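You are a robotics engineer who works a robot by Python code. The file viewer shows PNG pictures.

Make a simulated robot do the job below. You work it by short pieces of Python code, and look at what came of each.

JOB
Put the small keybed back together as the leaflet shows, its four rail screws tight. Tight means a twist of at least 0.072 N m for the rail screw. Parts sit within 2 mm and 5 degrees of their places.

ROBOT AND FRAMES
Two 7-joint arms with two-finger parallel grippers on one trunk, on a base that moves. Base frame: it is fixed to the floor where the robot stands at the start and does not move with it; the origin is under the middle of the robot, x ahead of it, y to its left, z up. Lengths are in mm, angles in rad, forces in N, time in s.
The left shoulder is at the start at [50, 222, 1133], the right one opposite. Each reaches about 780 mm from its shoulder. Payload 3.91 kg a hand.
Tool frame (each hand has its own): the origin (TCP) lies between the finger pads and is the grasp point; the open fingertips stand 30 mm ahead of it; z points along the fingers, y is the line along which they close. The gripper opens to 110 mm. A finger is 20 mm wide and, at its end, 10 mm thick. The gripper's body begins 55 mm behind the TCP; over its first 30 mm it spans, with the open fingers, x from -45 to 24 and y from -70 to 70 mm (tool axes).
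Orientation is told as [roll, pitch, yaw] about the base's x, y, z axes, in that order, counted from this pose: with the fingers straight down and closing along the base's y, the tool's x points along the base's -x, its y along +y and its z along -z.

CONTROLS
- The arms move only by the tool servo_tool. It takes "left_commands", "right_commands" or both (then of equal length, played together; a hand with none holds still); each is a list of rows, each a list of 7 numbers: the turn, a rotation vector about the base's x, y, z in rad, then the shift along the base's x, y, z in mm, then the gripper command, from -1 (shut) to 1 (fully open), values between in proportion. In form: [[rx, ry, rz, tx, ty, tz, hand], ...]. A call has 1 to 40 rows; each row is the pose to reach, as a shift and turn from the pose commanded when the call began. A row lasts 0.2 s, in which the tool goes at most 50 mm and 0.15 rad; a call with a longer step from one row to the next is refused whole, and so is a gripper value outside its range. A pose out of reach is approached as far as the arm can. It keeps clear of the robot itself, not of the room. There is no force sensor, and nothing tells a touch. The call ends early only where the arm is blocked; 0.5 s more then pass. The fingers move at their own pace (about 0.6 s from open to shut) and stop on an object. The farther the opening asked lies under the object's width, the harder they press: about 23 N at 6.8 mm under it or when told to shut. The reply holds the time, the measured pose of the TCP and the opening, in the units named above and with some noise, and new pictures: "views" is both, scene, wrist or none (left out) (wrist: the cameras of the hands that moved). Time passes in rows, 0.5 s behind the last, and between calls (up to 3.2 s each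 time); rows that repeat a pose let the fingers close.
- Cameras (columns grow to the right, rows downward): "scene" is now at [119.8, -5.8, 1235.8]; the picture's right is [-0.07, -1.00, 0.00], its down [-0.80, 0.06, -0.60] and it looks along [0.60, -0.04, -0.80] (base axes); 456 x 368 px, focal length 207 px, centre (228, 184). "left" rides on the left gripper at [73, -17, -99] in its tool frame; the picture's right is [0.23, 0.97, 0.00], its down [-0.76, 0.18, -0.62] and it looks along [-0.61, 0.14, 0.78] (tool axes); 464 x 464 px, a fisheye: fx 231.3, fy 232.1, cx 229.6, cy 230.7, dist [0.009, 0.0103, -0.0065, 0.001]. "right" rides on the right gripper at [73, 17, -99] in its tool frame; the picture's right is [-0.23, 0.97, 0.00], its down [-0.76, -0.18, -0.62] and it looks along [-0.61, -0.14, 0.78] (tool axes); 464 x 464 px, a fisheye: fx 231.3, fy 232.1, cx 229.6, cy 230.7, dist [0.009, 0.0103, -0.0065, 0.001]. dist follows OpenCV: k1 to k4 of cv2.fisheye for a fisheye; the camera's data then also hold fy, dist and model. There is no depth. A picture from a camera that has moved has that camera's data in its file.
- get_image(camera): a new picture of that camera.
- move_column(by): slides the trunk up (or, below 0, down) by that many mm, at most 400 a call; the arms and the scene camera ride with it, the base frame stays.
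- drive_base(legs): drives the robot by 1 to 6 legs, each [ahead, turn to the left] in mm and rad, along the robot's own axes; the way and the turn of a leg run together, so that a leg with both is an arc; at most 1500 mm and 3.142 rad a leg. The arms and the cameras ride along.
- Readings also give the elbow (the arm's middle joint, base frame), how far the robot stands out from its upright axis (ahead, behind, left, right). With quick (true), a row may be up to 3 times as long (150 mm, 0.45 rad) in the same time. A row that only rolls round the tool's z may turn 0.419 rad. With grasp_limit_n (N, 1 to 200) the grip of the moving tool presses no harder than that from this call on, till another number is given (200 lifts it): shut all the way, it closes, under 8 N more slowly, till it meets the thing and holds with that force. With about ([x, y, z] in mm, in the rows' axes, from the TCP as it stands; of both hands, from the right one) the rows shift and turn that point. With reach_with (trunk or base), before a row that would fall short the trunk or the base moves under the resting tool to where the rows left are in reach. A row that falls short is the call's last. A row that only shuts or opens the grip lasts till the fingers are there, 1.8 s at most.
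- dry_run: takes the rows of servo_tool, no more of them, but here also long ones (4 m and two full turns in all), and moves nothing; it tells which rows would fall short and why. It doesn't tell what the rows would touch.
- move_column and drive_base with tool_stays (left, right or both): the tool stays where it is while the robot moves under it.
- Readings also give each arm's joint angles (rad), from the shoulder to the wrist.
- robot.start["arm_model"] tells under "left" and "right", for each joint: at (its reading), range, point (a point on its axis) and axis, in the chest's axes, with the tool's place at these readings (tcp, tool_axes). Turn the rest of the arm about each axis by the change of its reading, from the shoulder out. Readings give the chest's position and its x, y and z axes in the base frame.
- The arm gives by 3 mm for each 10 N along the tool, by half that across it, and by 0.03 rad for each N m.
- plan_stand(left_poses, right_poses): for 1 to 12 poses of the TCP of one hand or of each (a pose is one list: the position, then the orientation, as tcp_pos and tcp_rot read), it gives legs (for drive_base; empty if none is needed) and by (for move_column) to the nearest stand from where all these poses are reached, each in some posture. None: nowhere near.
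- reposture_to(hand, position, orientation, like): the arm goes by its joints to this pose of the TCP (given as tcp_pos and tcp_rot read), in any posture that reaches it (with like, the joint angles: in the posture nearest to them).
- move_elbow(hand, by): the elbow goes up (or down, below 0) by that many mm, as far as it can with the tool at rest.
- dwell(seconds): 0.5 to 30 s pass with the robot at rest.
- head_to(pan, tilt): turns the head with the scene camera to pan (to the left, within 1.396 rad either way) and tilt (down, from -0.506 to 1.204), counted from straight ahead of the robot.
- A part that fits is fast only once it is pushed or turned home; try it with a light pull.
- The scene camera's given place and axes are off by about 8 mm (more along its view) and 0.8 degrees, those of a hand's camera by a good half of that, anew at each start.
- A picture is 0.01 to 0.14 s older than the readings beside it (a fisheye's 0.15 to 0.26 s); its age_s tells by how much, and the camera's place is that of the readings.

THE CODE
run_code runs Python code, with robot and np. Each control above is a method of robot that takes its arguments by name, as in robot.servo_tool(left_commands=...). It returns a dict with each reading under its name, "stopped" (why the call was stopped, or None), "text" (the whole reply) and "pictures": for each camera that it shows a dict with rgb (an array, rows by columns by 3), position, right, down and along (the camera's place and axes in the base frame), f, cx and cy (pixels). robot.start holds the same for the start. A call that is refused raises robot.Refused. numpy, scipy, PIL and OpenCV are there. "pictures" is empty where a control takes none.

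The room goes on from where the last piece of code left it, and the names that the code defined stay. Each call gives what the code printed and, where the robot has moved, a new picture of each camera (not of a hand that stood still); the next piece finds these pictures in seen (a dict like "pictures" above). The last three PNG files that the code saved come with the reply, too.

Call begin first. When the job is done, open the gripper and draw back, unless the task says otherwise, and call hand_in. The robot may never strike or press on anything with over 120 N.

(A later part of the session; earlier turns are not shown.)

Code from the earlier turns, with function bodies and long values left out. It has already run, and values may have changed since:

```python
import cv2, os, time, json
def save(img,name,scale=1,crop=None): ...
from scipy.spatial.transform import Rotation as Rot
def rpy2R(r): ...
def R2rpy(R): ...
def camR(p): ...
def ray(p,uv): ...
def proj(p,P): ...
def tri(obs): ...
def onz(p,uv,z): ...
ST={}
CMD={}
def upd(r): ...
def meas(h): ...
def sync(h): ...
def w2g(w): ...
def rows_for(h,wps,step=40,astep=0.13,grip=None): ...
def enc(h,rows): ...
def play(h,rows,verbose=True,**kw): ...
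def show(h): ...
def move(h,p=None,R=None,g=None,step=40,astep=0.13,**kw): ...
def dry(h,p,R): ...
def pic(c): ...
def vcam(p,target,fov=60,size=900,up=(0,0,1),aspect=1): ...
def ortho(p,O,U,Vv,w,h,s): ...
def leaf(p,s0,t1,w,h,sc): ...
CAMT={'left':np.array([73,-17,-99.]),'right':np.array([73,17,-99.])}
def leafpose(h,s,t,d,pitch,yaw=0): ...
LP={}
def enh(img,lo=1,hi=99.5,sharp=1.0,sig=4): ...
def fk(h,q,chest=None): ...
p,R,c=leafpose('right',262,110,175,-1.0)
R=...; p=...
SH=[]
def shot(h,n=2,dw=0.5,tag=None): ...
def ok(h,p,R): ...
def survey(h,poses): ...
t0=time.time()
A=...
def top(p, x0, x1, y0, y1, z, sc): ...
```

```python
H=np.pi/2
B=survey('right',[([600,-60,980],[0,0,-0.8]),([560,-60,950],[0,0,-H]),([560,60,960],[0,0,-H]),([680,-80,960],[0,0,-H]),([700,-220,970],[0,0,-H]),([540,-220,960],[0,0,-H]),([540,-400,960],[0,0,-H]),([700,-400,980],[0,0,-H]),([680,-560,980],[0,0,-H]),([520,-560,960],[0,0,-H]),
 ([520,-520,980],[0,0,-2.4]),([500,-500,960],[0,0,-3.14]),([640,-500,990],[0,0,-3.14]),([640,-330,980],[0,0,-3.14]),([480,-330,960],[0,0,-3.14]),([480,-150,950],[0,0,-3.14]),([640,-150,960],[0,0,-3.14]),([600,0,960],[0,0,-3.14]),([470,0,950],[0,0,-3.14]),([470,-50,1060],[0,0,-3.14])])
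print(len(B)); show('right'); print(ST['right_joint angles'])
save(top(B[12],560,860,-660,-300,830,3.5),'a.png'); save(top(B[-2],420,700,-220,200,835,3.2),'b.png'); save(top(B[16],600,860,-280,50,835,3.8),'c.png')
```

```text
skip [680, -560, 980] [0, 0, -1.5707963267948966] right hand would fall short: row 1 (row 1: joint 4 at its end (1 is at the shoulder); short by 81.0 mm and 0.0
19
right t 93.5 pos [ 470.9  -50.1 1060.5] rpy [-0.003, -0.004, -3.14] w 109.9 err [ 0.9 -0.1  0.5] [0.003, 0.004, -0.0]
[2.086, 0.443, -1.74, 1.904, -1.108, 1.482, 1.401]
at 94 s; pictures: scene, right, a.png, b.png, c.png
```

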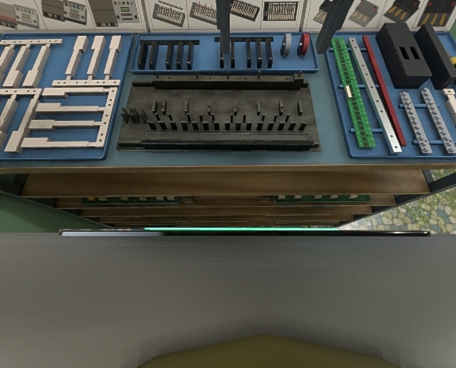

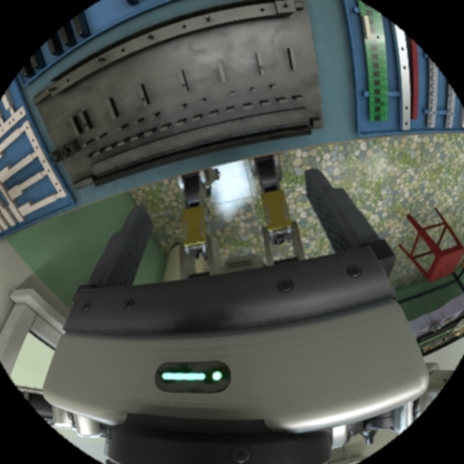

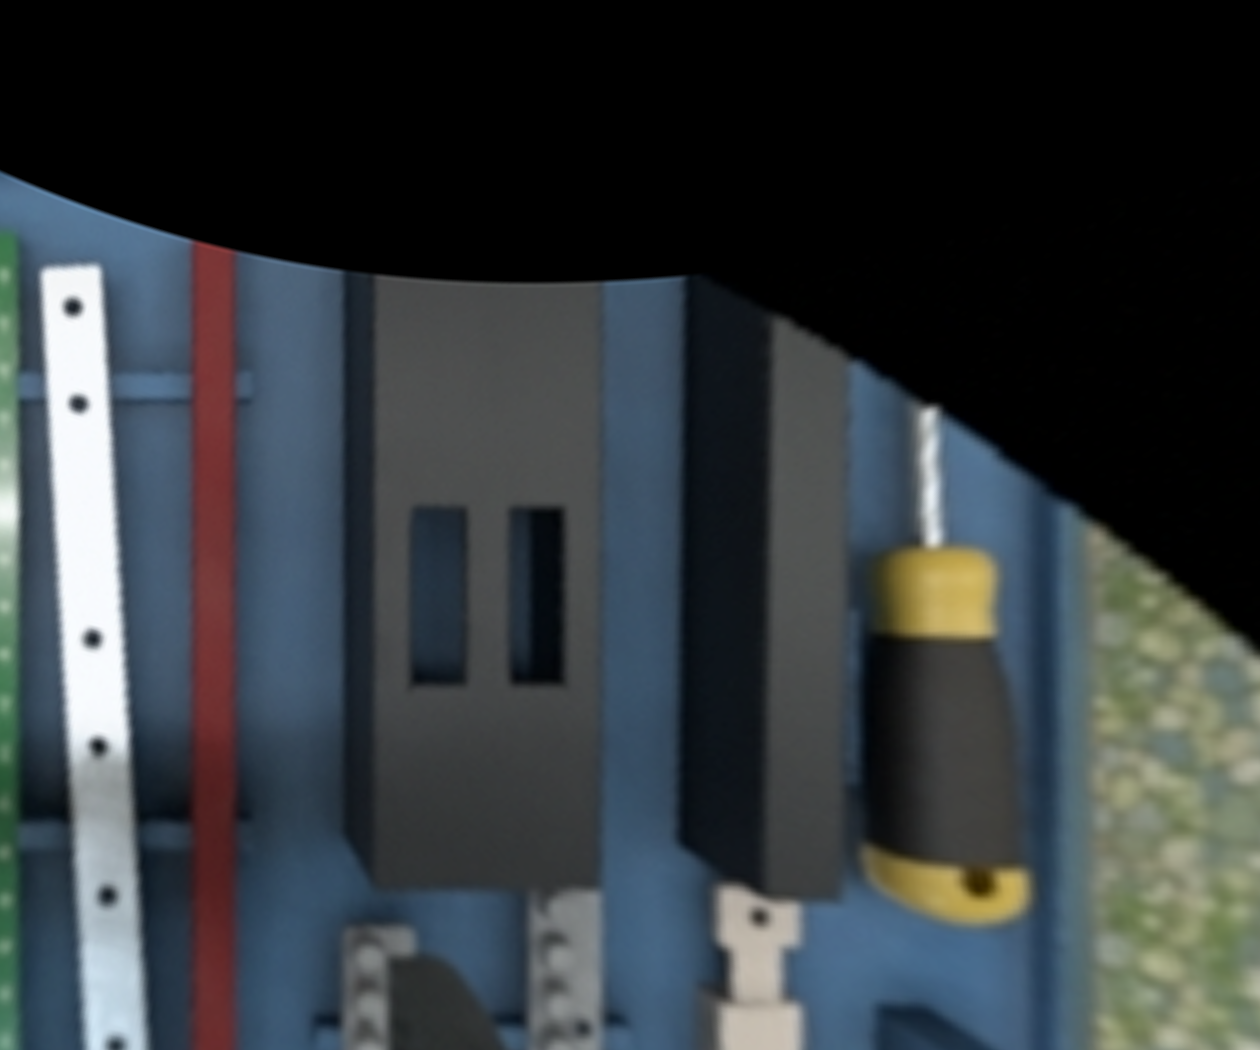

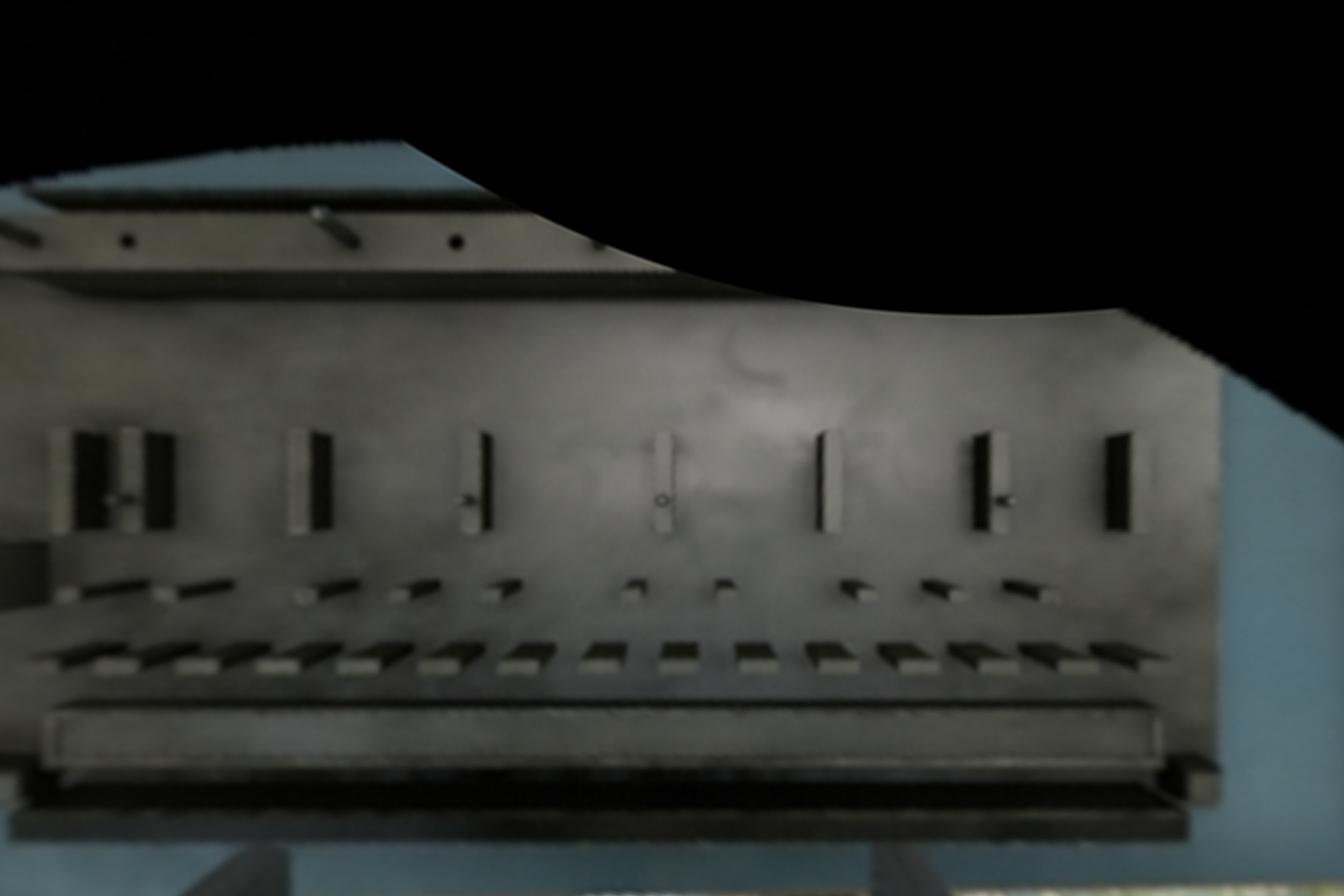

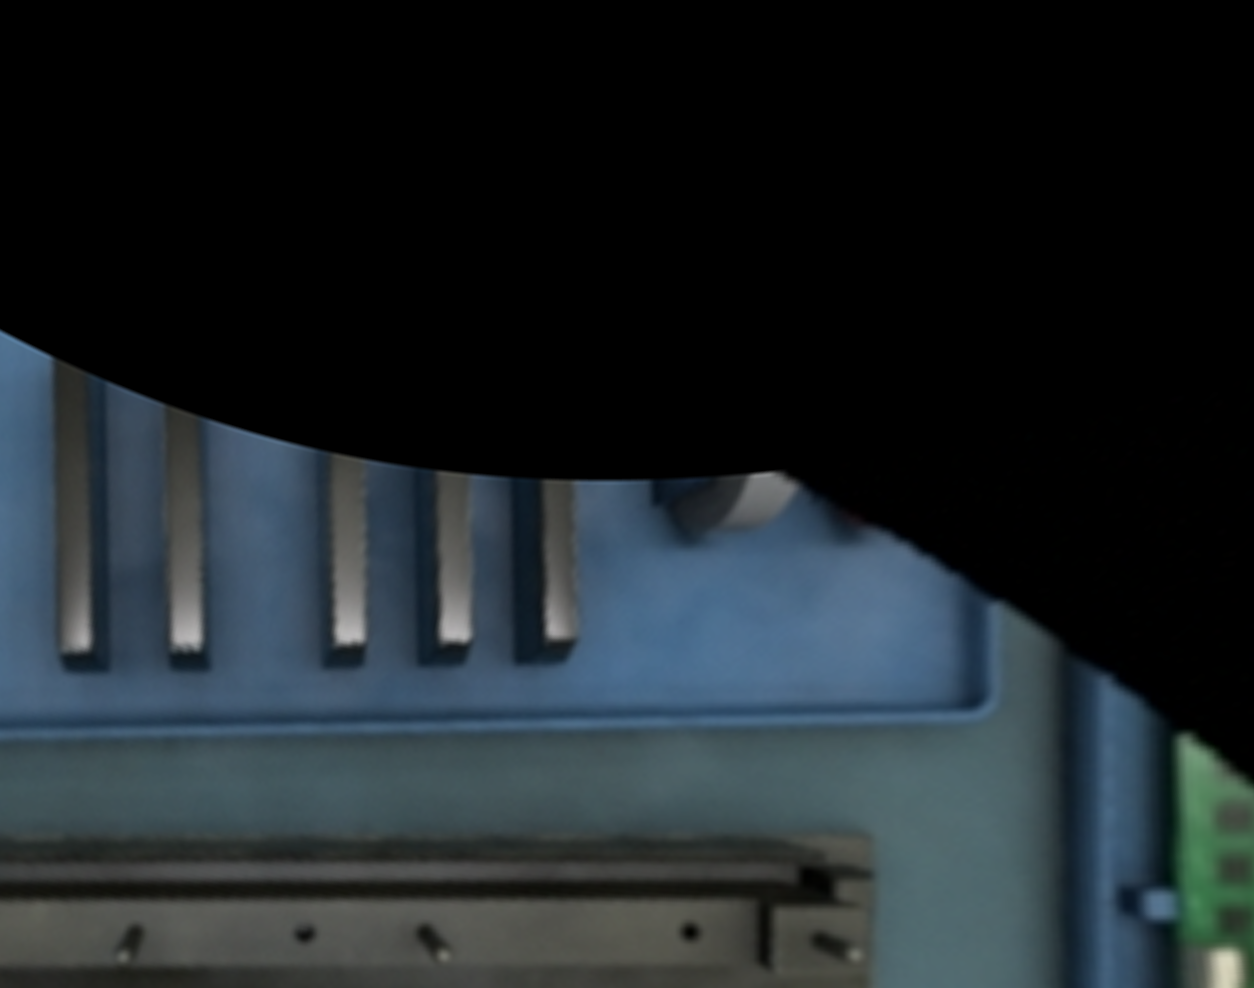

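```python
move('right',[500,-400,1060],[0,0,-H])
C=survey('left',[([560,480,980],[0,0,0.2]),([560,350,960],[0,0,0]),([680,350,960],[0,0,0]),([690,480,970],[0,0,0.4]),([660,200,960],[0,0,0]),([540,200,950],[0,0,0]),([540,60,940],[0,0,0]),([660,60,950],[0,0,0]),([620,60,1040],[0,0.25,0]),
([600,60,980],[0,0,0.8]),([560,60,950],[0,0,H]),([560,-60,960],[0,0,H]),([680,80,960],[0,0,H]),([700,220,970],[0,0,H]),([540,220,940],[0,0,H]),([540,400,960],[0,0,H]),([690,400,970],[0,0,H]),([520,540,960],[0,0,H]),
 ([520,520,980],[0,0,2.4]),([500,500,960],[0,0,3.14]),([640,480,970],[0,0,3.14]),([660,330,970],[0,0,3.14]),([480,330,960],[0,0,3.14]),([480,190,940],[0,0,3.14]),([660,150,970],[0,0,3.14]),([600,0,960],[0,0,3.14]),([470,0,950],[0,0,3.14]),([470,50,1060],[0,0,3.14])])
print(len(C)); show('left'); print(ST['left_joint angles'])
save(top(C[0],410,850,250,690,835,2.8),'a.png'); save(top(C[5],420,700,60,280,835,4.5),'b.png'); save(top(C[14],420,700,60,280,835,4.5),'c.png')
```

```text
right t 96.6 pos [ 497.  -401.5 1060.1] rpy [-0.001, -0.002, -1.575] w 109.9 err [-3.  -1.5  0.1] [-0.002, 0.001, -0.004]
skip [690, 480, 970] [0, 0, 0.4] left hand would fall short: row 1 (row 1: joint 7 at its end (1 is at the shoulder); short by 11.0 mm and 0.03
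27
left t 144.3 pos [ 467.1   51.2 1061. ] rpy [-0.003, 0.0, 3.138] w 109.9 err [-2.9  1.2  1. ] [0.003, -0.0, -0.002]
[2.094, 0.435, -1.752, 1.913, -1.108, 1.47, 1.401]
at 144 s; pictures: scene, right, left, a.png, b.png, c.png
```

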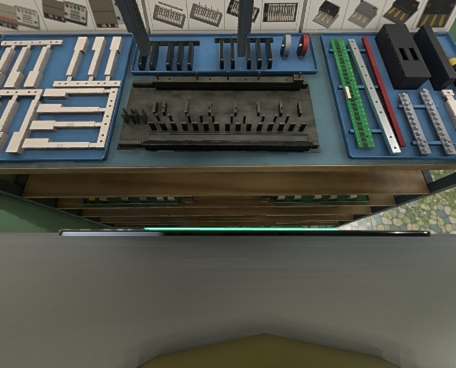

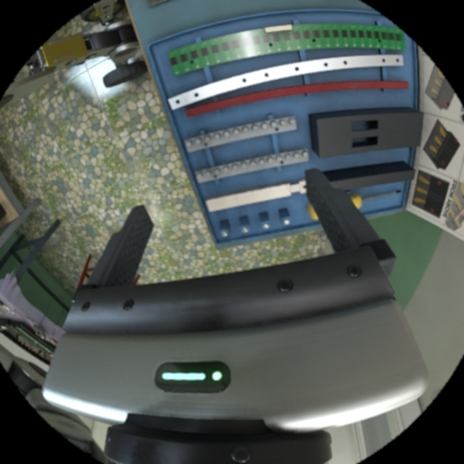

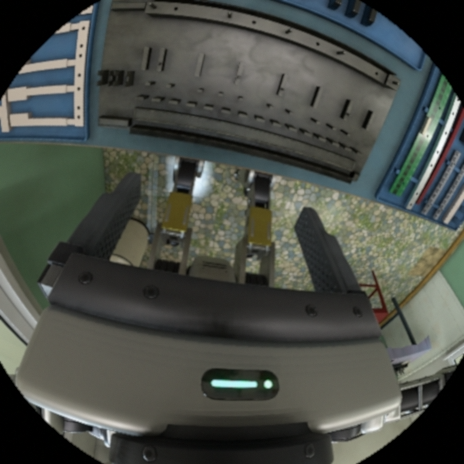

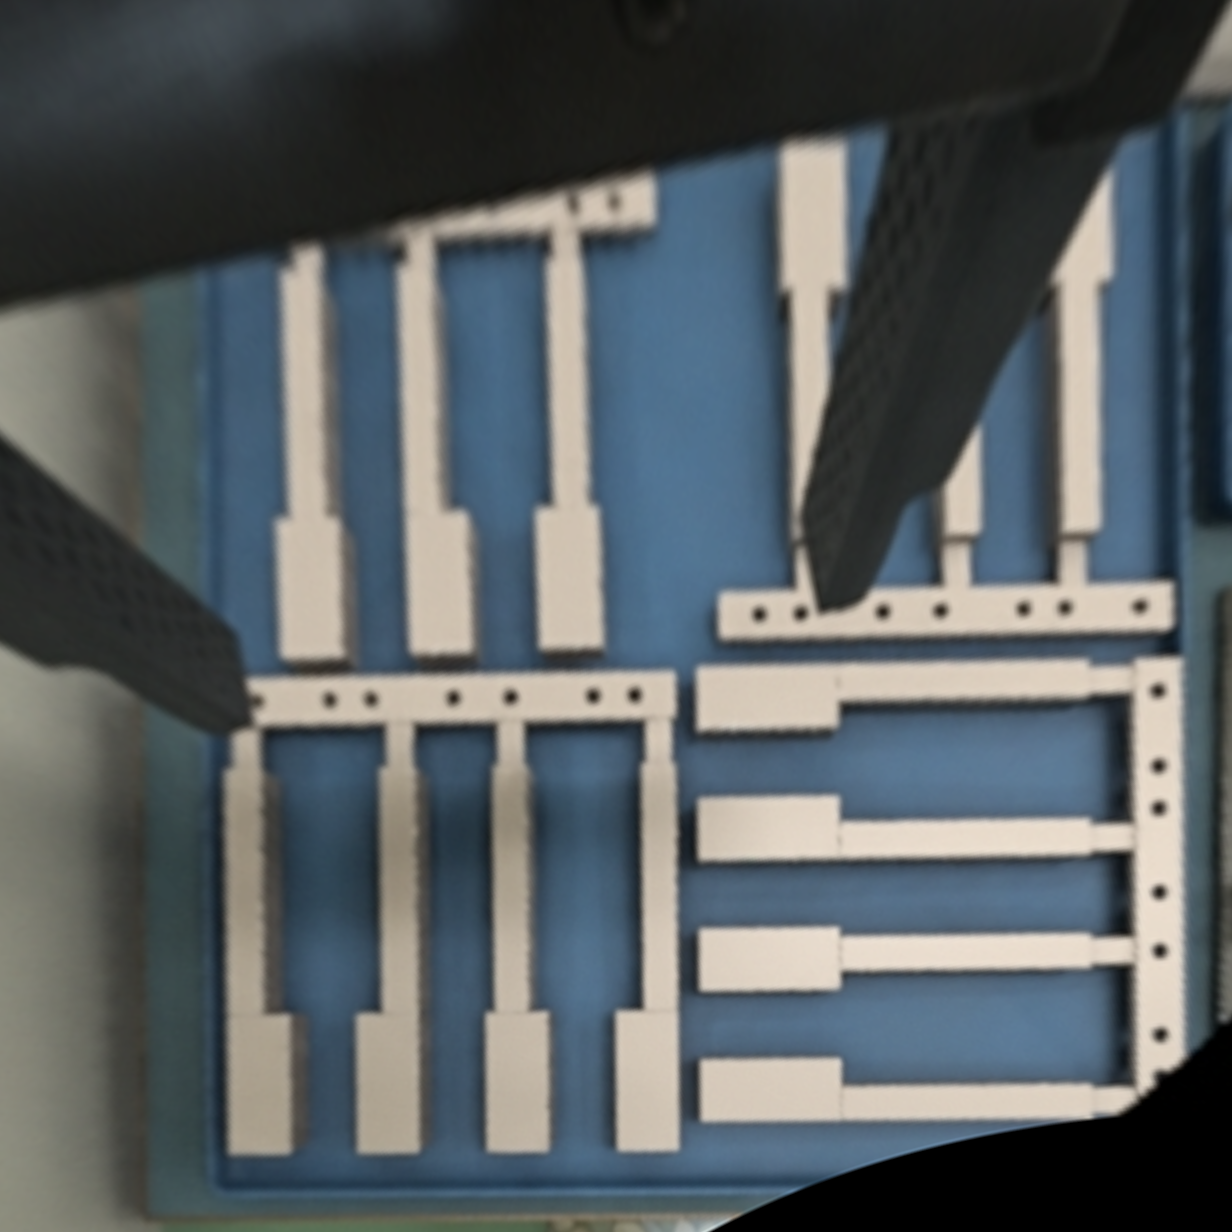

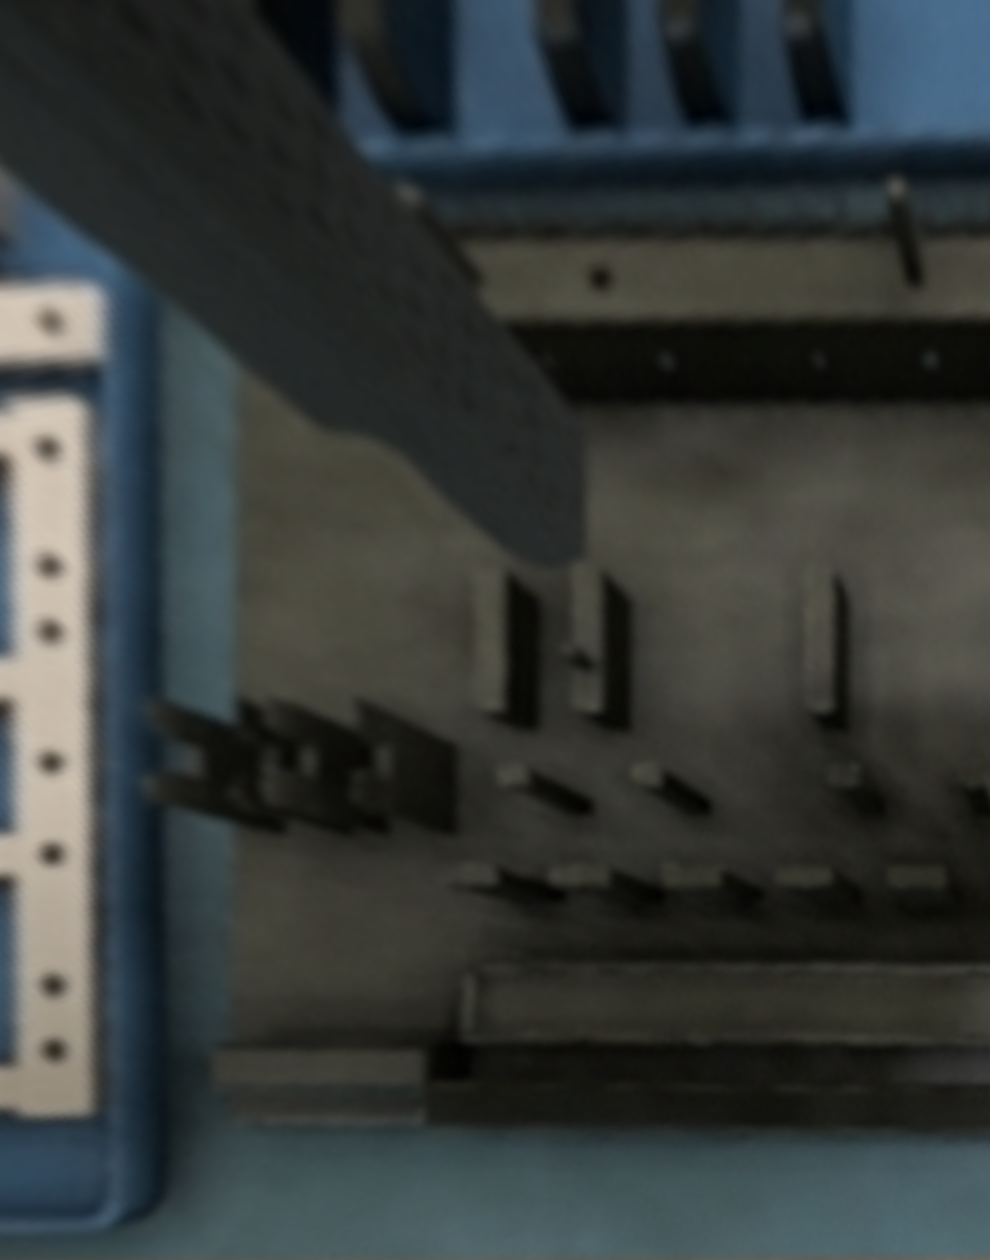

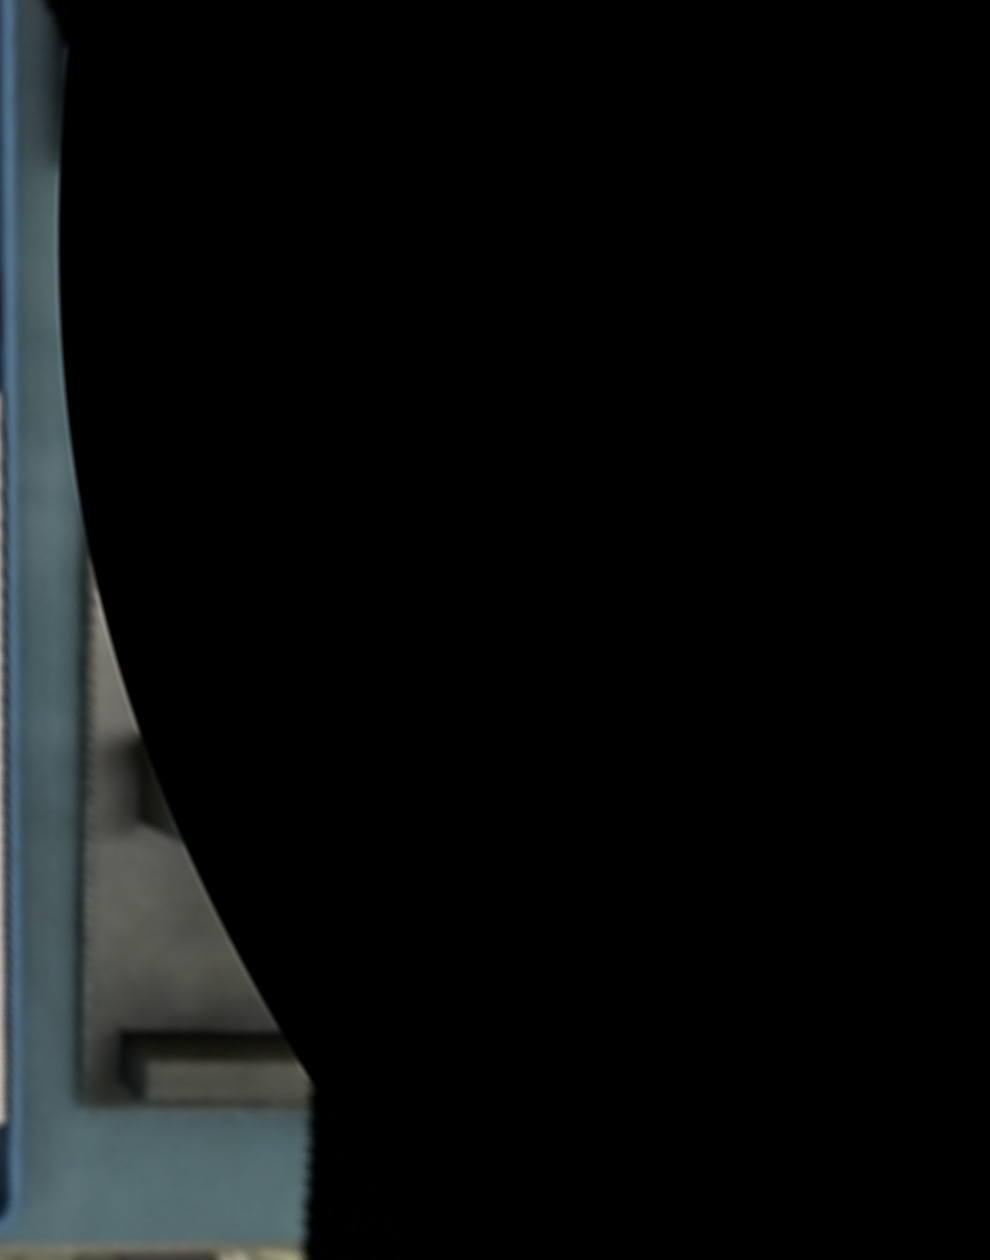

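```python
import pickle
def dump(): pickle.dump(SH,open('shots.pkl','wb'))
dump()
NOM={}
for h in('left','right'):
    S=[p for p in SH if p['name']==h and p['tag']=='survey']
    ts=[];rs=[];tc=[];rc=[]
    for p in S:
        t=np.array(p['st'][h+'_tcp_pos']);R=rpy2R(p['st'][h+'_tcp_rot'])
        ts.append(R.T@(p['nom'][0]-t)); rs.append(R.T@p['nom'][1])
        tc.append(p['cmd'][1].T@(p['nom'][0]-p['cmd'][0])); rc.append(p['cmd'][1].T@p['nom'][1])
    Rm=Rot.from_matrix(rs).mean(); NOM[h]=(np.mean(ts,0),Rm.as_matrix())
    print(h,np.mean(ts,0),np.std(ts,0),(Rot.from_matrix(rs)*Rm.inv()).as_rotvec().std(0)*1000); print(np.round(Rm.as_matrix(),4).tolist())
    E=[];Er=[]
    for p in S:
        R=p['nom'][1]@Rm.as_matrix().T; t=p['nom'][0]-R@CAMT[h]
        E.append(np.r_[t-p['cmd'][0],Rot.from_matrix(R@p['cmd'][1].T).as_rotvec()*1000, np.array(p['st'][h+'_tcp_pos'])-t])
    print(np.array(E).mean(0),np.array(E).std(0))
    if h=='left': print(np.array(E))
print(os.cpu_count())
```

```text
left [ 73.47 -17.33 -98.84] [1.09 0.82 0.91] [1.32 0.96 1.33]
[[0.2272, -0.7612, -0.6074], [0.9738, 0.1778, 0.1415], [0.0002, -0.6237, 0.7817]]
[-0.74  0.18 -1.32  0.34 -0.33 -1.18 -0.78  0.12  0.16] [1.17 1.78 1.39 2.18 1.62 1.83 0.94 0.83 0.92]
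[[-1.37  1.31 -1.91 -0.72  2.71 -4.13 -1.03  1.59  0.21]
 [-2.3  -0.44 -3.55  2.53  1.22 -1.22  1.   -0.16 -0.35]
 [-2.34  0.02 -2.61  1.76  0.56 -0.81 -0.06 -0.32 -0.39]
 [-0.2   1.3  -2.76  2.29  1.37 -1.81 -1.8  -0.6   1.96]
 [ 0.03  1.42 -2.11  3.29  0.91 -1.45  1.27 -0.82  0.91]
 [-0.45 -0.01  1.13  0.93 -0.26 -1.44 -1.95  0.91  0.67]
 [-2.45  3.67  0.77  1.56  0.71 -1.14  0.45  0.33 -1.37]
 [-1.76  1.42  0.41 -1.88 -2.74  0.82 -0.84 -0.42 -0.71]
 [-0.9  -0.08 -1.37 -2.72 -2.75 -5.61 -1.4   0.48 -0.53]
 [ 0.04 -1.4  -0.29 -2.68  0.11  2.   -1.14  0.7  -0.11]
 [-1.91 -2.22 -1.87 -0.99  0.22  1.18 -0.49  0.72 -0.13]
 [ 0.13 -0.09 -2.2  -3.01  1.1  -0.51 -0.93  0.29  1.2 ]
 [-1.01 -0.3  -1.23 -2.04  1.09  0.01  0.01  1.3   1.33]
 [-0.06  0.21 -2.02 -0.62  1.31  1.85 -1.24  0.79  0.82]
 [-2.66  0.92 -2.09 -1.79  2.59  0.08 -0.64 -0.92 -0.61]
 [-0.5   1.12 -2.89 -2.53 -0.09  1.45 -1.3  -0.72  0.29]
 [-2.5  -0.86  0.91 -2.44 -0.54  0.79  1.    1.86  0.49]
 [-0.11 -0.53 -1.33 -1.85 -0.99 -2.84 -0.69  0.03  1.73]
 [-0.81 -0.11 -1.46  2.03 -0.36 -1.05  0.01 -0.19  0.16]
 [ 1.73 -1.84 -2.68  0.51 -3.77 -1.23 -2.83  0.64  0.08]
 [ 0.01 -3.41 -0.46  2.04 -1.78 -2.41 -1.01 -0.69 -0.04]
 [ 0.67 -1.99 -0.64  2.21 -1.4  -2.36 -1.37  0.39 -1.16]
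 [ 1.63 -1.07 -2.65  1.58 -1.71 -0.78 -1.23 -0.33 -0.25]
 [-0.18  0.23 -2.89  2.6  -2.06 -3.53 -1.52 -0.53 -0.01]
 [-0.18  5.59 -1.19  2.9  -1.93 -2.62 -0.52 -0.89  2.09]
 [-0.8   1.98 -0.59  3.24 -1.8  -3.35 -1.6  -1.38 -1.01]
 [-1.7  -0.07  1.91  2.89 -0.55 -1.79 -1.2   1.27 -0.91]]
right [  72.8    17.39 -100.01] [1.04 1.24 0.96] [1.3  1.44 1.47]
[[-0.2273, -0.7619, -0.6066], [0.9738, -0.1778, -0.1415], [-0.0, -0.6229, 0.7823]]
[-1.37 -1.08  1.36 -0.64 -0.16 -1.43 -0.03  1.13 -1.  ] [0.92 1.07 1.19 2.94 3.43 1.83 0.92 0.95 0.93]
2
at 144 s; pictures: none, as the robot has not moved
```

```python
MASK={}
for h in('left','right'):
    S=[p for p in SH if p['name']==h and p['tag']=='survey']
    m=np.zeros((464,464),np.uint8); cv2.circle(m,(230,231),248,255,-1)
    if h=='left': poly=[(0,464),(0,330),(36,290),(40,260),(62,238),(95,200),(122,172),(144,169),(143,205),(118,260),(200,277),(304,285),(292,235),(298,204),(318,206),(345,250),(366,290),(390,335),(464,400),(464,464)]
    else: poly=[(0,464),(0,400),(62,328),(72,286),(88,280),(108,240),(132,204),(148,203),(156,225),(138,280),(250,265),(330,250),(304,200),(303,166),(322,166),(350,195),(375,236),(395,250),(398,295),(464,380),(464,464)]
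    cv2.fillPoly(m,[np.array(poly)],0); m[:2]=0; m[:,:2]=0; m[:,-2:]=0
    MASK[h]=m
im=np.hstack([np.where(MASK[h][...,None]>0,S['rgb'],S['rgb']//2+np.array([80,0,0],np.uint8)) for h,S in(('left',C[0]),('right',A[0]))]); save(im,'a.png',1.6)
sift=cv2.SIFT_create(contrastThreshold=0.02,edgeThreshold=6)
def feats(p,O,U,Vv,w,h,s):
    O,U,Vv=[np.array(a,float) for a in(O,U,Vv)]
    u,v=np.meshgrid(np.arange(int(w*s))/s,np.arange(int(h*s))/s)
    X=O+u[...,None]*U+v[...,None]*Vv
    uv=proj(p,X).astype(np.float32)
    g=cv2.remap(cv2.cvtColor(p['rgb'],cv2.COLOR_RGB2GRAY),uv[...,0],uv[...,1],cv2.INTER_CUBIC)
    m=cv2.remap(MASK[p['name']],uv[...,0],uv[...,1],cv2.INTER_NEAREST)
    D=X-p['position']; n=np.cross(U,Vv); cs=np.abs(D@n)/np.linalg.norm(D,axis=2)
    m[cs<0.55]=0; m=cv2.erode(m,np.ones((13,13)))
    if m.max()==0: return None
    kp=sift.detect(g,m); seen_=set(); k2=[]
    for k in kp:
        key=(round(k.pt[0],1),round(k.pt[1],1))
        if key in seen_ or k.size>14: continue
        seen_.add(key); k.angle=0; k2.append(k)
    if len(k2)<3: return None
    k2,d=sift.compute(g,k2)
    xy=np.array([k.pt for k in k2])-0.25
    X=O+xy[:,:1]/s*U+xy[:,1:]/s*Vv
    return dict(X=X,uv=proj(p,X),d=d,sz=np.array([k.size for k in k2])/s)
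SV=[p for p in SH if p['tag']=='survey']
t0=time.time()
for p in SV:
    p['F']=feats(p,[840,680,835],[0,-1,0],[-1,0,0],1330,420,1.3)
print([len(p['F']['X']) if p['F'] else 0 for p in SV],time.time()-t0)
```

```text
[343, 368, 354, 318, 313, 204, 231, 359, 185, 154, 195, 192, 240, 211, 260, 284, 251, 303, 387, 325, 376, 305, 202, 326, 248, 197, 239, 144, 223, 226, 245, 235, 213, 251, 349, 214, 222, 209, 257, 287, 187, 157, 174, 107, 131, 160, 177, 197, 193, 166, 271, 300, 202, 279] 81.82339024543762
at 144 s; pictures: a.png
```

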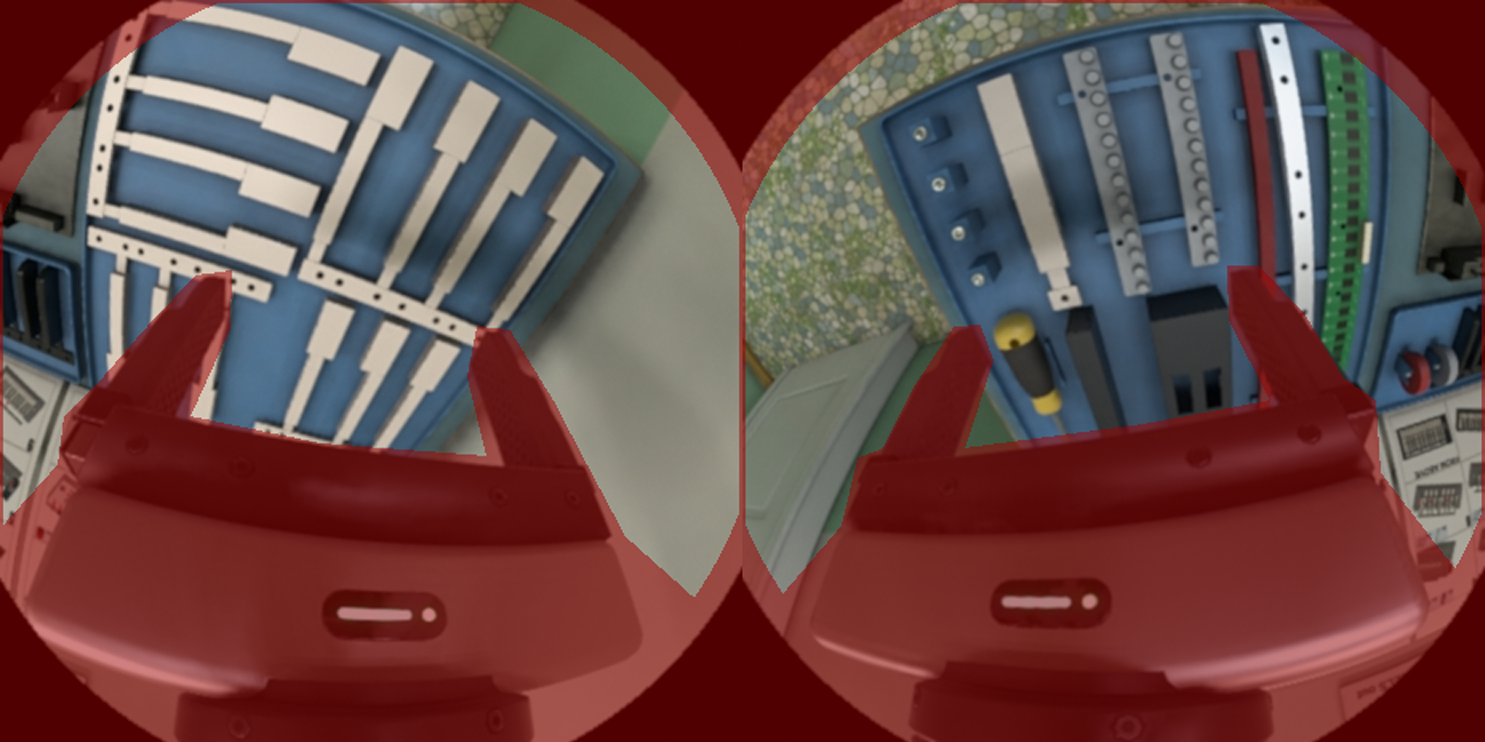

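```python
import scipy.sparse as sp, scipy.sparse.linalg as spl
t0=time.time()
for p in SV:
    F=p['F']; F['r']=ray(p,F['uv']); d=np.sqrt(F['d']/F['d'].sum(1,keepdims=True)); F['dn']=d
par={}
def find(a):
    while par.setdefault(a,a)!=a: a=par[a]
    return a
edges=[]
for i,p in enumerate(SV):
    for j in range(i+1,len(SV)):
        q=SV[j]; b=q['position']-p['position']
        if np.linalg.norm(b)>420: continue
        F,G=p['F'],q['F']
        D=np.linalg.norm(F['X'][:,None,:2]-G['X'][None,:,:2],axis=2)
        Sx=np.sqrt(np.maximum(2-2*F['dn']@G['dn'].T,0)); Sx[D>28]=9
        n=np.cross(b/np.linalg.norm(b),F['r']); n/=np.linalg.norm(n,axis=1)[:,None]
        Ep=np.abs(n@G['r'].T); Sx[Ep>0.05]=9
        k=Sx.argmin(1); s1=Sx[np.arange(len(k)),k]; s2=np.partition(Sx,1,axis=1)[:,1]
        good=(s1<0.36)&(s1<0.8*s2)&(Sx.argmin(0)[k]==np.arange(len(k)))
        for a in np.nonzero(good)[0]: edges.append((s1[a],(i,a),(j,k[a])))
edges.sort(key=lambda e:e[0]); members={}
for s,a,b in edges:
    ra,rb=find(a),find(b)
    if ra==rb: continue
    ma=members.get(ra,{ra[0]:ra[1]}); mb=members.get(rb,{rb[0]:rb[1]})
    if set(ma)&set(mb): continue
    par[rb]=ra; ma.update(mb); members[ra]=ma; members.pop(rb,None)
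TR=[]
for m in members.values():
    if len(m)<3: continue
    obs=[(SV[i],SV[i]['F']['uv'][a]) for i,a in m.items()]
    X,res=tri(obs)
    if 805<X[2]<890 and np.median(res)<6: TR.append((X,[(SV[i]['id'],SV[i]['F']['uv'][a]) for i,a in m.items()]))
print(len(edges),len(TR),sum(len(t[1]) for t in TR),time.time()-t0)
KF=np.array([0.009,0.0103,-0.0065,0.001])
def fish(c,intr=(231.3,232.1,229.6,230.7)):
    r=np.hypot(c[...,0],c[...,1]); t=np.arctan2(r,c[...,2]); t2=t*t
    s=t*(1+t2*(KF[0]+t2*(KF[1]+t2*(KF[2]+t2*KF[3]))))/np.maximum(r,1e-9)
    return np.stack([c[...,0]*s*intr[0]+intr[2],c[...,1]*s*intr[1]+intr[3]],-1)
def skew(v):
    Z=np.zeros(v.shape[:-1]); return np.stack([np.stack([Z,-v[...,2],v[...,1]],-1),np.stack([v[...,2],Z,-v[...,0]],-1),np.stack([-v[...,1],v[...,0],Z],-1)],-2)
def BA(ids,TR,sig_p=0.9,sig_r=0.002,sig_px=0.3,iters=12,prior='nom',fitpp=True,verbose=True):
    idx={k:i for i,k in enumerate(ids)}; n=len(ids); m=len(TR)
    hs=np.array([0 if SH[k]['name']=='left' else 1 for k in ids])
    if prior=='nom': Pn=np.array([SH[k]['nom'][0] for k in ids]); Rn=np.array([SH[k]['nom'][1] for k in ids])
    else:
        Pn=[];Rn=[]
        for k in ids:
            t,R=prior(SH[k]); h=SH[k]['name']; Pn.append(t+R@CAMT[h]); Rn.append(R@NOM[h][1])
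        Pn=np.array(Pn);Rn=np.array(Rn)
    P=Pn.copy(); R=Rn.copy(); X=np.array([t[0] for t in TR]); he=np.zeros((2,6)); dI=np.zeros((2,4))
    oc=np.array([idx[k] for t in TR for k,_ in t[1]]); op=np.array([j for j,t in enumerate(TR) for _ in t[1]]); ouv=np.array([uv for t in TR for _,uv in t[1]]); N=len(oc)
    nv=6*n+3*m+12+8; I0=np.array([231.3,232.1,229.6,230.7])
    for it in range(iters):
        c=np.einsum('nji,nj->ni',R[oc],X[op]-P[oc]); I=(I0+dI[hs[oc]]).T; uv=fish(c,I); e=uv-ouv
        Jc=np.stack([(fish(c+np.eye(3)[k]*1e-3,I)-uv)/1e-3 for k in range(3)],-1)
        JX=Jc@R[oc].transpose(0,2,1); JR=Jc@skew(c)
        JI=np.zeros((N,2,4)); JI[:,0,0]=(uv[:,0]-I[2])/I[0]; JI[:,1,1]=(uv[:,1]-I[3])/I[1]; JI[:,0,2]=1; JI[:,1,3]=1
        en=np.linalg.norm(e,axis=1); k_=max(0.4,4*0.6**it); w=1/np.sqrt(1+(en/k_)**2)/sig_px
        J=np.concatenate([-JX,JR,JX,JI],2)*w[:,None,None]
        cols=np.concatenate([6*oc[:,None]+np.arange(6),6*n+3*op[:,None]+np.arange(3),6*n+3*m+12+4*hs[oc][:,None]+np.arange(4)],1)
        rows=np.arange(2*N).reshape(N,2)
        J1=sp.csr_matrix((J.ravel(),(np.repeat(rows,13).ravel(),np.repeat(cols[:,None,:],2,1).ravel())),shape=(2*N,nv)); r1=(e*w[:,None]).ravel()
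        J2=np.zeros((6*n+20,nv)); r2=np.zeros(6*n+20); o=6*n+3*m
        for i in range(n):
            h=hs[i]; r2[6*i:6*i+3]=(P[i]-Pn[i]-Rn[i]@he[h,:3])/sig_p
            J2[6*i:6*i+3,6*i:6*i+3]=np.eye(3)/sig_p; J2[6*i:6*i+3,o+6*h:o+6*h+3]=-Rn[i]/sig_p
            r2[6*i+3:6*i+6]=(Rot.from_matrix(Rn[i].T@R[i]).as_rotvec()-he[h,3:])/sig_r
            J2[6*i+3:6*i+6,6*i+3:6*i+6]=np.eye(3)/sig_r; J2[6*i+3:6*i+6,o+6*h+3:o+6*h+6]=-np.eye(3)/sig_r
        sg=np.r_[[4]*3,[.01]*3,[4]*3,[.01]*3,np.ones(8)*(1.0 if fitpp else 1e-4)]
        J2[6*n:,o:]=np.diag(1/sg); r2[6*n:]=np.r_[he.ravel(),dI.ravel()]/sg
        J2=sp.csr_matrix(J2)
        Hh=(J1.T@J1+J2.T@J2+sp.eye(nv)*1e-6).tocsc(); dx=-spl.spsolve(Hh,J1.T@r1+J2.T@r2)
        d=dx[:6*n].reshape(n,6); P+=d[:,:3]; R=R@Rot.from_rotvec(d[:,3:]).as_matrix(); X+=dx[6*n:o].reshape(m,3); he+=dx[o:o+12].reshape(2,6); dI+=dx[o+12:].reshape(2,4)
    rr=r2[:6*n].reshape(n,6)*np.r_[[sig_p]*3,[sig_r*1000]*3]
    if verbose: print('med px',np.median(en),'in<1',(en<1).mean(),'\nhe',np.c_[he[:,:3],he[:,3:]*1000],'\ndI',dI,'\nprior res',rr.std(0))
    return dict(P=P,R=R,X=X,he=he,dI=dI,en=en,oc=oc,op=op,rr=rr,ids=ids)
IDS=[p['id'] for p in SV]
t0=time.time(); BAr=BA(IDS,TR); print(time.time()-t0)
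```

```text
10017 570 3029 9.716270446777344
med px 0.17292323297035175 in<1 0.8917134367778144 
he [[ 3.06 -2.39 -5.06 -4.01 18.33  6.51]
 [ 3.95 -1.25 -4.22 -1.47  4.84  4.2 ]] 
dI [[ 0.12 -0.03  1.12  0.37]
 [ 0.06 -0.25  0.53 -0.16]] 
prior res [0.58 0.55 0.57 0.7  0.98 0.86]
7.1937479972839355
at 144 s; pictures: none, as the robot has not moved
```

```python
def pr_read(p): h=p['name']; return np.array(p['st'][h+'_tcp_pos']),rpy2R(p['st'][h+'_tcp_rot'])
def pr_cmd(p): return p['cmd']
def pr_nom(p):
    h=p['name']; R=p['nom'][1]@NOM[h][1].T; return p['nom'][0]-R@CAMT[h],R
def pr_fk(p):
    h=p['name']; s=p['st']; old=dict(ST); ST.update(s); a=fk(h,s[h+'_joint angles']); ST.update(old); return a[0],Rot.from_matrix(a[1]).as_matrix()
def pr_avg(p):
    a=pr_read(p); b=pr_nom(p); return (a[0]+b[0])/2,Rot.from_matrix([a[1],b[1]]).mean().as_matrix()
good=BAr['en']<1.0
TR2=[]
k=0
for j,t in enumerate(TR):
    ob=[o for o,g in zip(t[1],good[k:k+len(t[1])]) if g]; k+=len(t[1])
    if len(ob)>=3: TR2.append((BAr['X'][j],ob))
RES={}
for nm,pr in(('nom',pr_nom),('read',pr_read),('cmd',pr_cmd),('fk',pr_fk),('avg',pr_avg)):
    print(nm); RES[nm]=BA(IDS,TR2,prior=pr,iters=8,sig_p=1.0,sig_r=0.002,fitpp=False)
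```

```text
nom
med px 0.15251448225768444 in<1 0.9961523662947287 
he [[ 2.88 -2.7  -5.   -3.4  13.99  6.08]
 [ 3.88 -1.43 -4.37 -2.61  2.91  3.83]] 
dI [[ 0. -0.  0.  0.]
 [ 0. -0.  0. -0.]] 
prior res [0.61 0.58 0.56 0.66 0.93 0.82]
read
med px 0.1536068684870339 in<1 0.9946133128126202 
he [[ 2.9  -2.44 -5.81 -3.37 14.08  5.29]
 [ 4.08 -0.54 -5.86 -2.99  3.43  3.16]] 
dI [[ 0. -0.  0.  0.]
 [ 0. -0.  0. -0.]] 
prior res [0.61 0.56 0.61 0.81 0.85 0.85]
cmd
med px 0.1576531343090622 in<1 0.9946133128126202 
he [[ 3.6  -4.89 -2.55 -1.58 13.83  6.22]
 [ 3.89 -2.49 -3.7  -6.8   2.41  3.58]] 
dI [[ 0. -0.  0.  0.]
 [ 0. -0.  0. -0.]] 
prior res [0.76 1.03 1.13 0.81 1.38 1.49]
fk
med px 0.1530724464711449 in<1 0.9957676029242016 
he [[ 2.97 -4.76 -3.03 -2.52 15.16  5.15]
 [ 3.7  -2.8  -3.45 -3.29  3.48  2.51]] 
dI [[ 0. -0.  0.  0.]
 [ 0. -0.  0. -0.]] 
prior res [0.54 0.62 0.56 0.64 1.09 1.  ]
avg
med px 0.15284686973550202 in<1 0.9961523662947287 
he [[ 2.89 -2.59 -5.38 -3.39 14.03  5.69]
 [ 3.98 -1.01 -5.09 -2.8   3.17  3.5 ]] 
dI [[ 0. -0.  0.  0.]
 [ 0. -0.  0. -0.]] 
prior res [0.46 0.4  0.41 0.6  0.72 0.67]
at 144 s; pictures: none, as the robot has not moved
```

```python
move('left',[520,300,1020],[0,0,H],verbose=False)
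D=survey('left',[([600,380,970],[0,-0.6,0.3]),([600,380,980],[0,0.45,0.3]),([580,380,980],[-0.6,0,0.6]),([580,380,980],[0.6,0,0.3]),([560,150,950],[0,-0.6,0]),([560,0,940],[0,-0.7,0]),([700,120,950],[0,-0.5,0]),([540,200,950],[0.6,0,H]),([540,200,940],[0,0,-0.4]),([520,200,950],[-0.4,0,H]),([520,120,950],[0,-0.6,3.14]),([700,120,950],[0,-0.6,3.14]),([740,380,970],[0,-0.5,3.14]),([740,500,970],[0,-0.5,3.14])])
move('left',[500,400,1060],[0,0,H],verbose=False)
E=survey('right',[([600,-380,980],[0,-0.6,-0.3]),([600,-380,990],[0,0.45,-0.3]),([580,-380,990],[0.6,0,-0.6]),([580,-380,990],[-0.6,0,-0.3]),([560,-130,950],[0,-0.6,0]),([720,-130,960],[0,-0.5,0]),([540,-150,950],[-0.6,0,-H]),([520,-150,950],[0.4,0,-H]),([520,-100,950],[0,-0.6,-3.14]),([740,-120,960],[0,-0.6,-3.14]),([760,-340,970],[0,-0.5,-3.14]),([760,-500,980],[0,-0.6,-3.14])])
move('right',[500,-400,1060],[0,0,-H]); print(len(D),len(E)); dump()
save(D[4],'a.png',2.5); save(D[7],'b.png',2.5); save(E[0],'c.png',2.5)
```

```text
skip [700, 120, 950] [0, -0.6, 3.14] left hand would fall short: row 1 (row 1: joint 6 at its end (1 is at the shoulder); short by 70.0 mm and 0.0 
skip [740, 380, 970] [0, -0.5, 3.14] left hand would fall short: row 1 (row 1: joint 6 at its end (1 is at the shoulder); short by 142.0 mm and 0.0
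skip [740, 500, 970] [0, -0.5, 3.14] left hand would fall short: row 1 (row 1: joint 6 at its end (1 is at the shoulder); short by 200.0 mm and 0.0
skip [740, -120, 960] [0, -0.6, -3.14] right hand would fall short: row 1 (row 1: joint 3, 6 at its end (1 is at the shoulder); short by 110.0 mm and
skip [760, -340, 970] [0, -0.5, -3.14] right hand would fall short: row 1 (row 1: joint 6 at its end (1 is at the shoulder); short by 157.0 mm and 0.
skip [760, -500, 980] [0, -0.6, -3.14] right hand would fall short: row 1 (row 1: joint 3, 6 at its end (1 is at the shoulder); short by 242.0 mm and
right t 210.1 pos [ 498.4 -400.  1061.1] rpy [0.004, -0.004, -1.577] w 109.9 err [-1.6  0.   1.1] [-0.004, -0.004, -0.006]
11 9
at 210 s; pictures: scene, left, a.png, b.png, c.png
```

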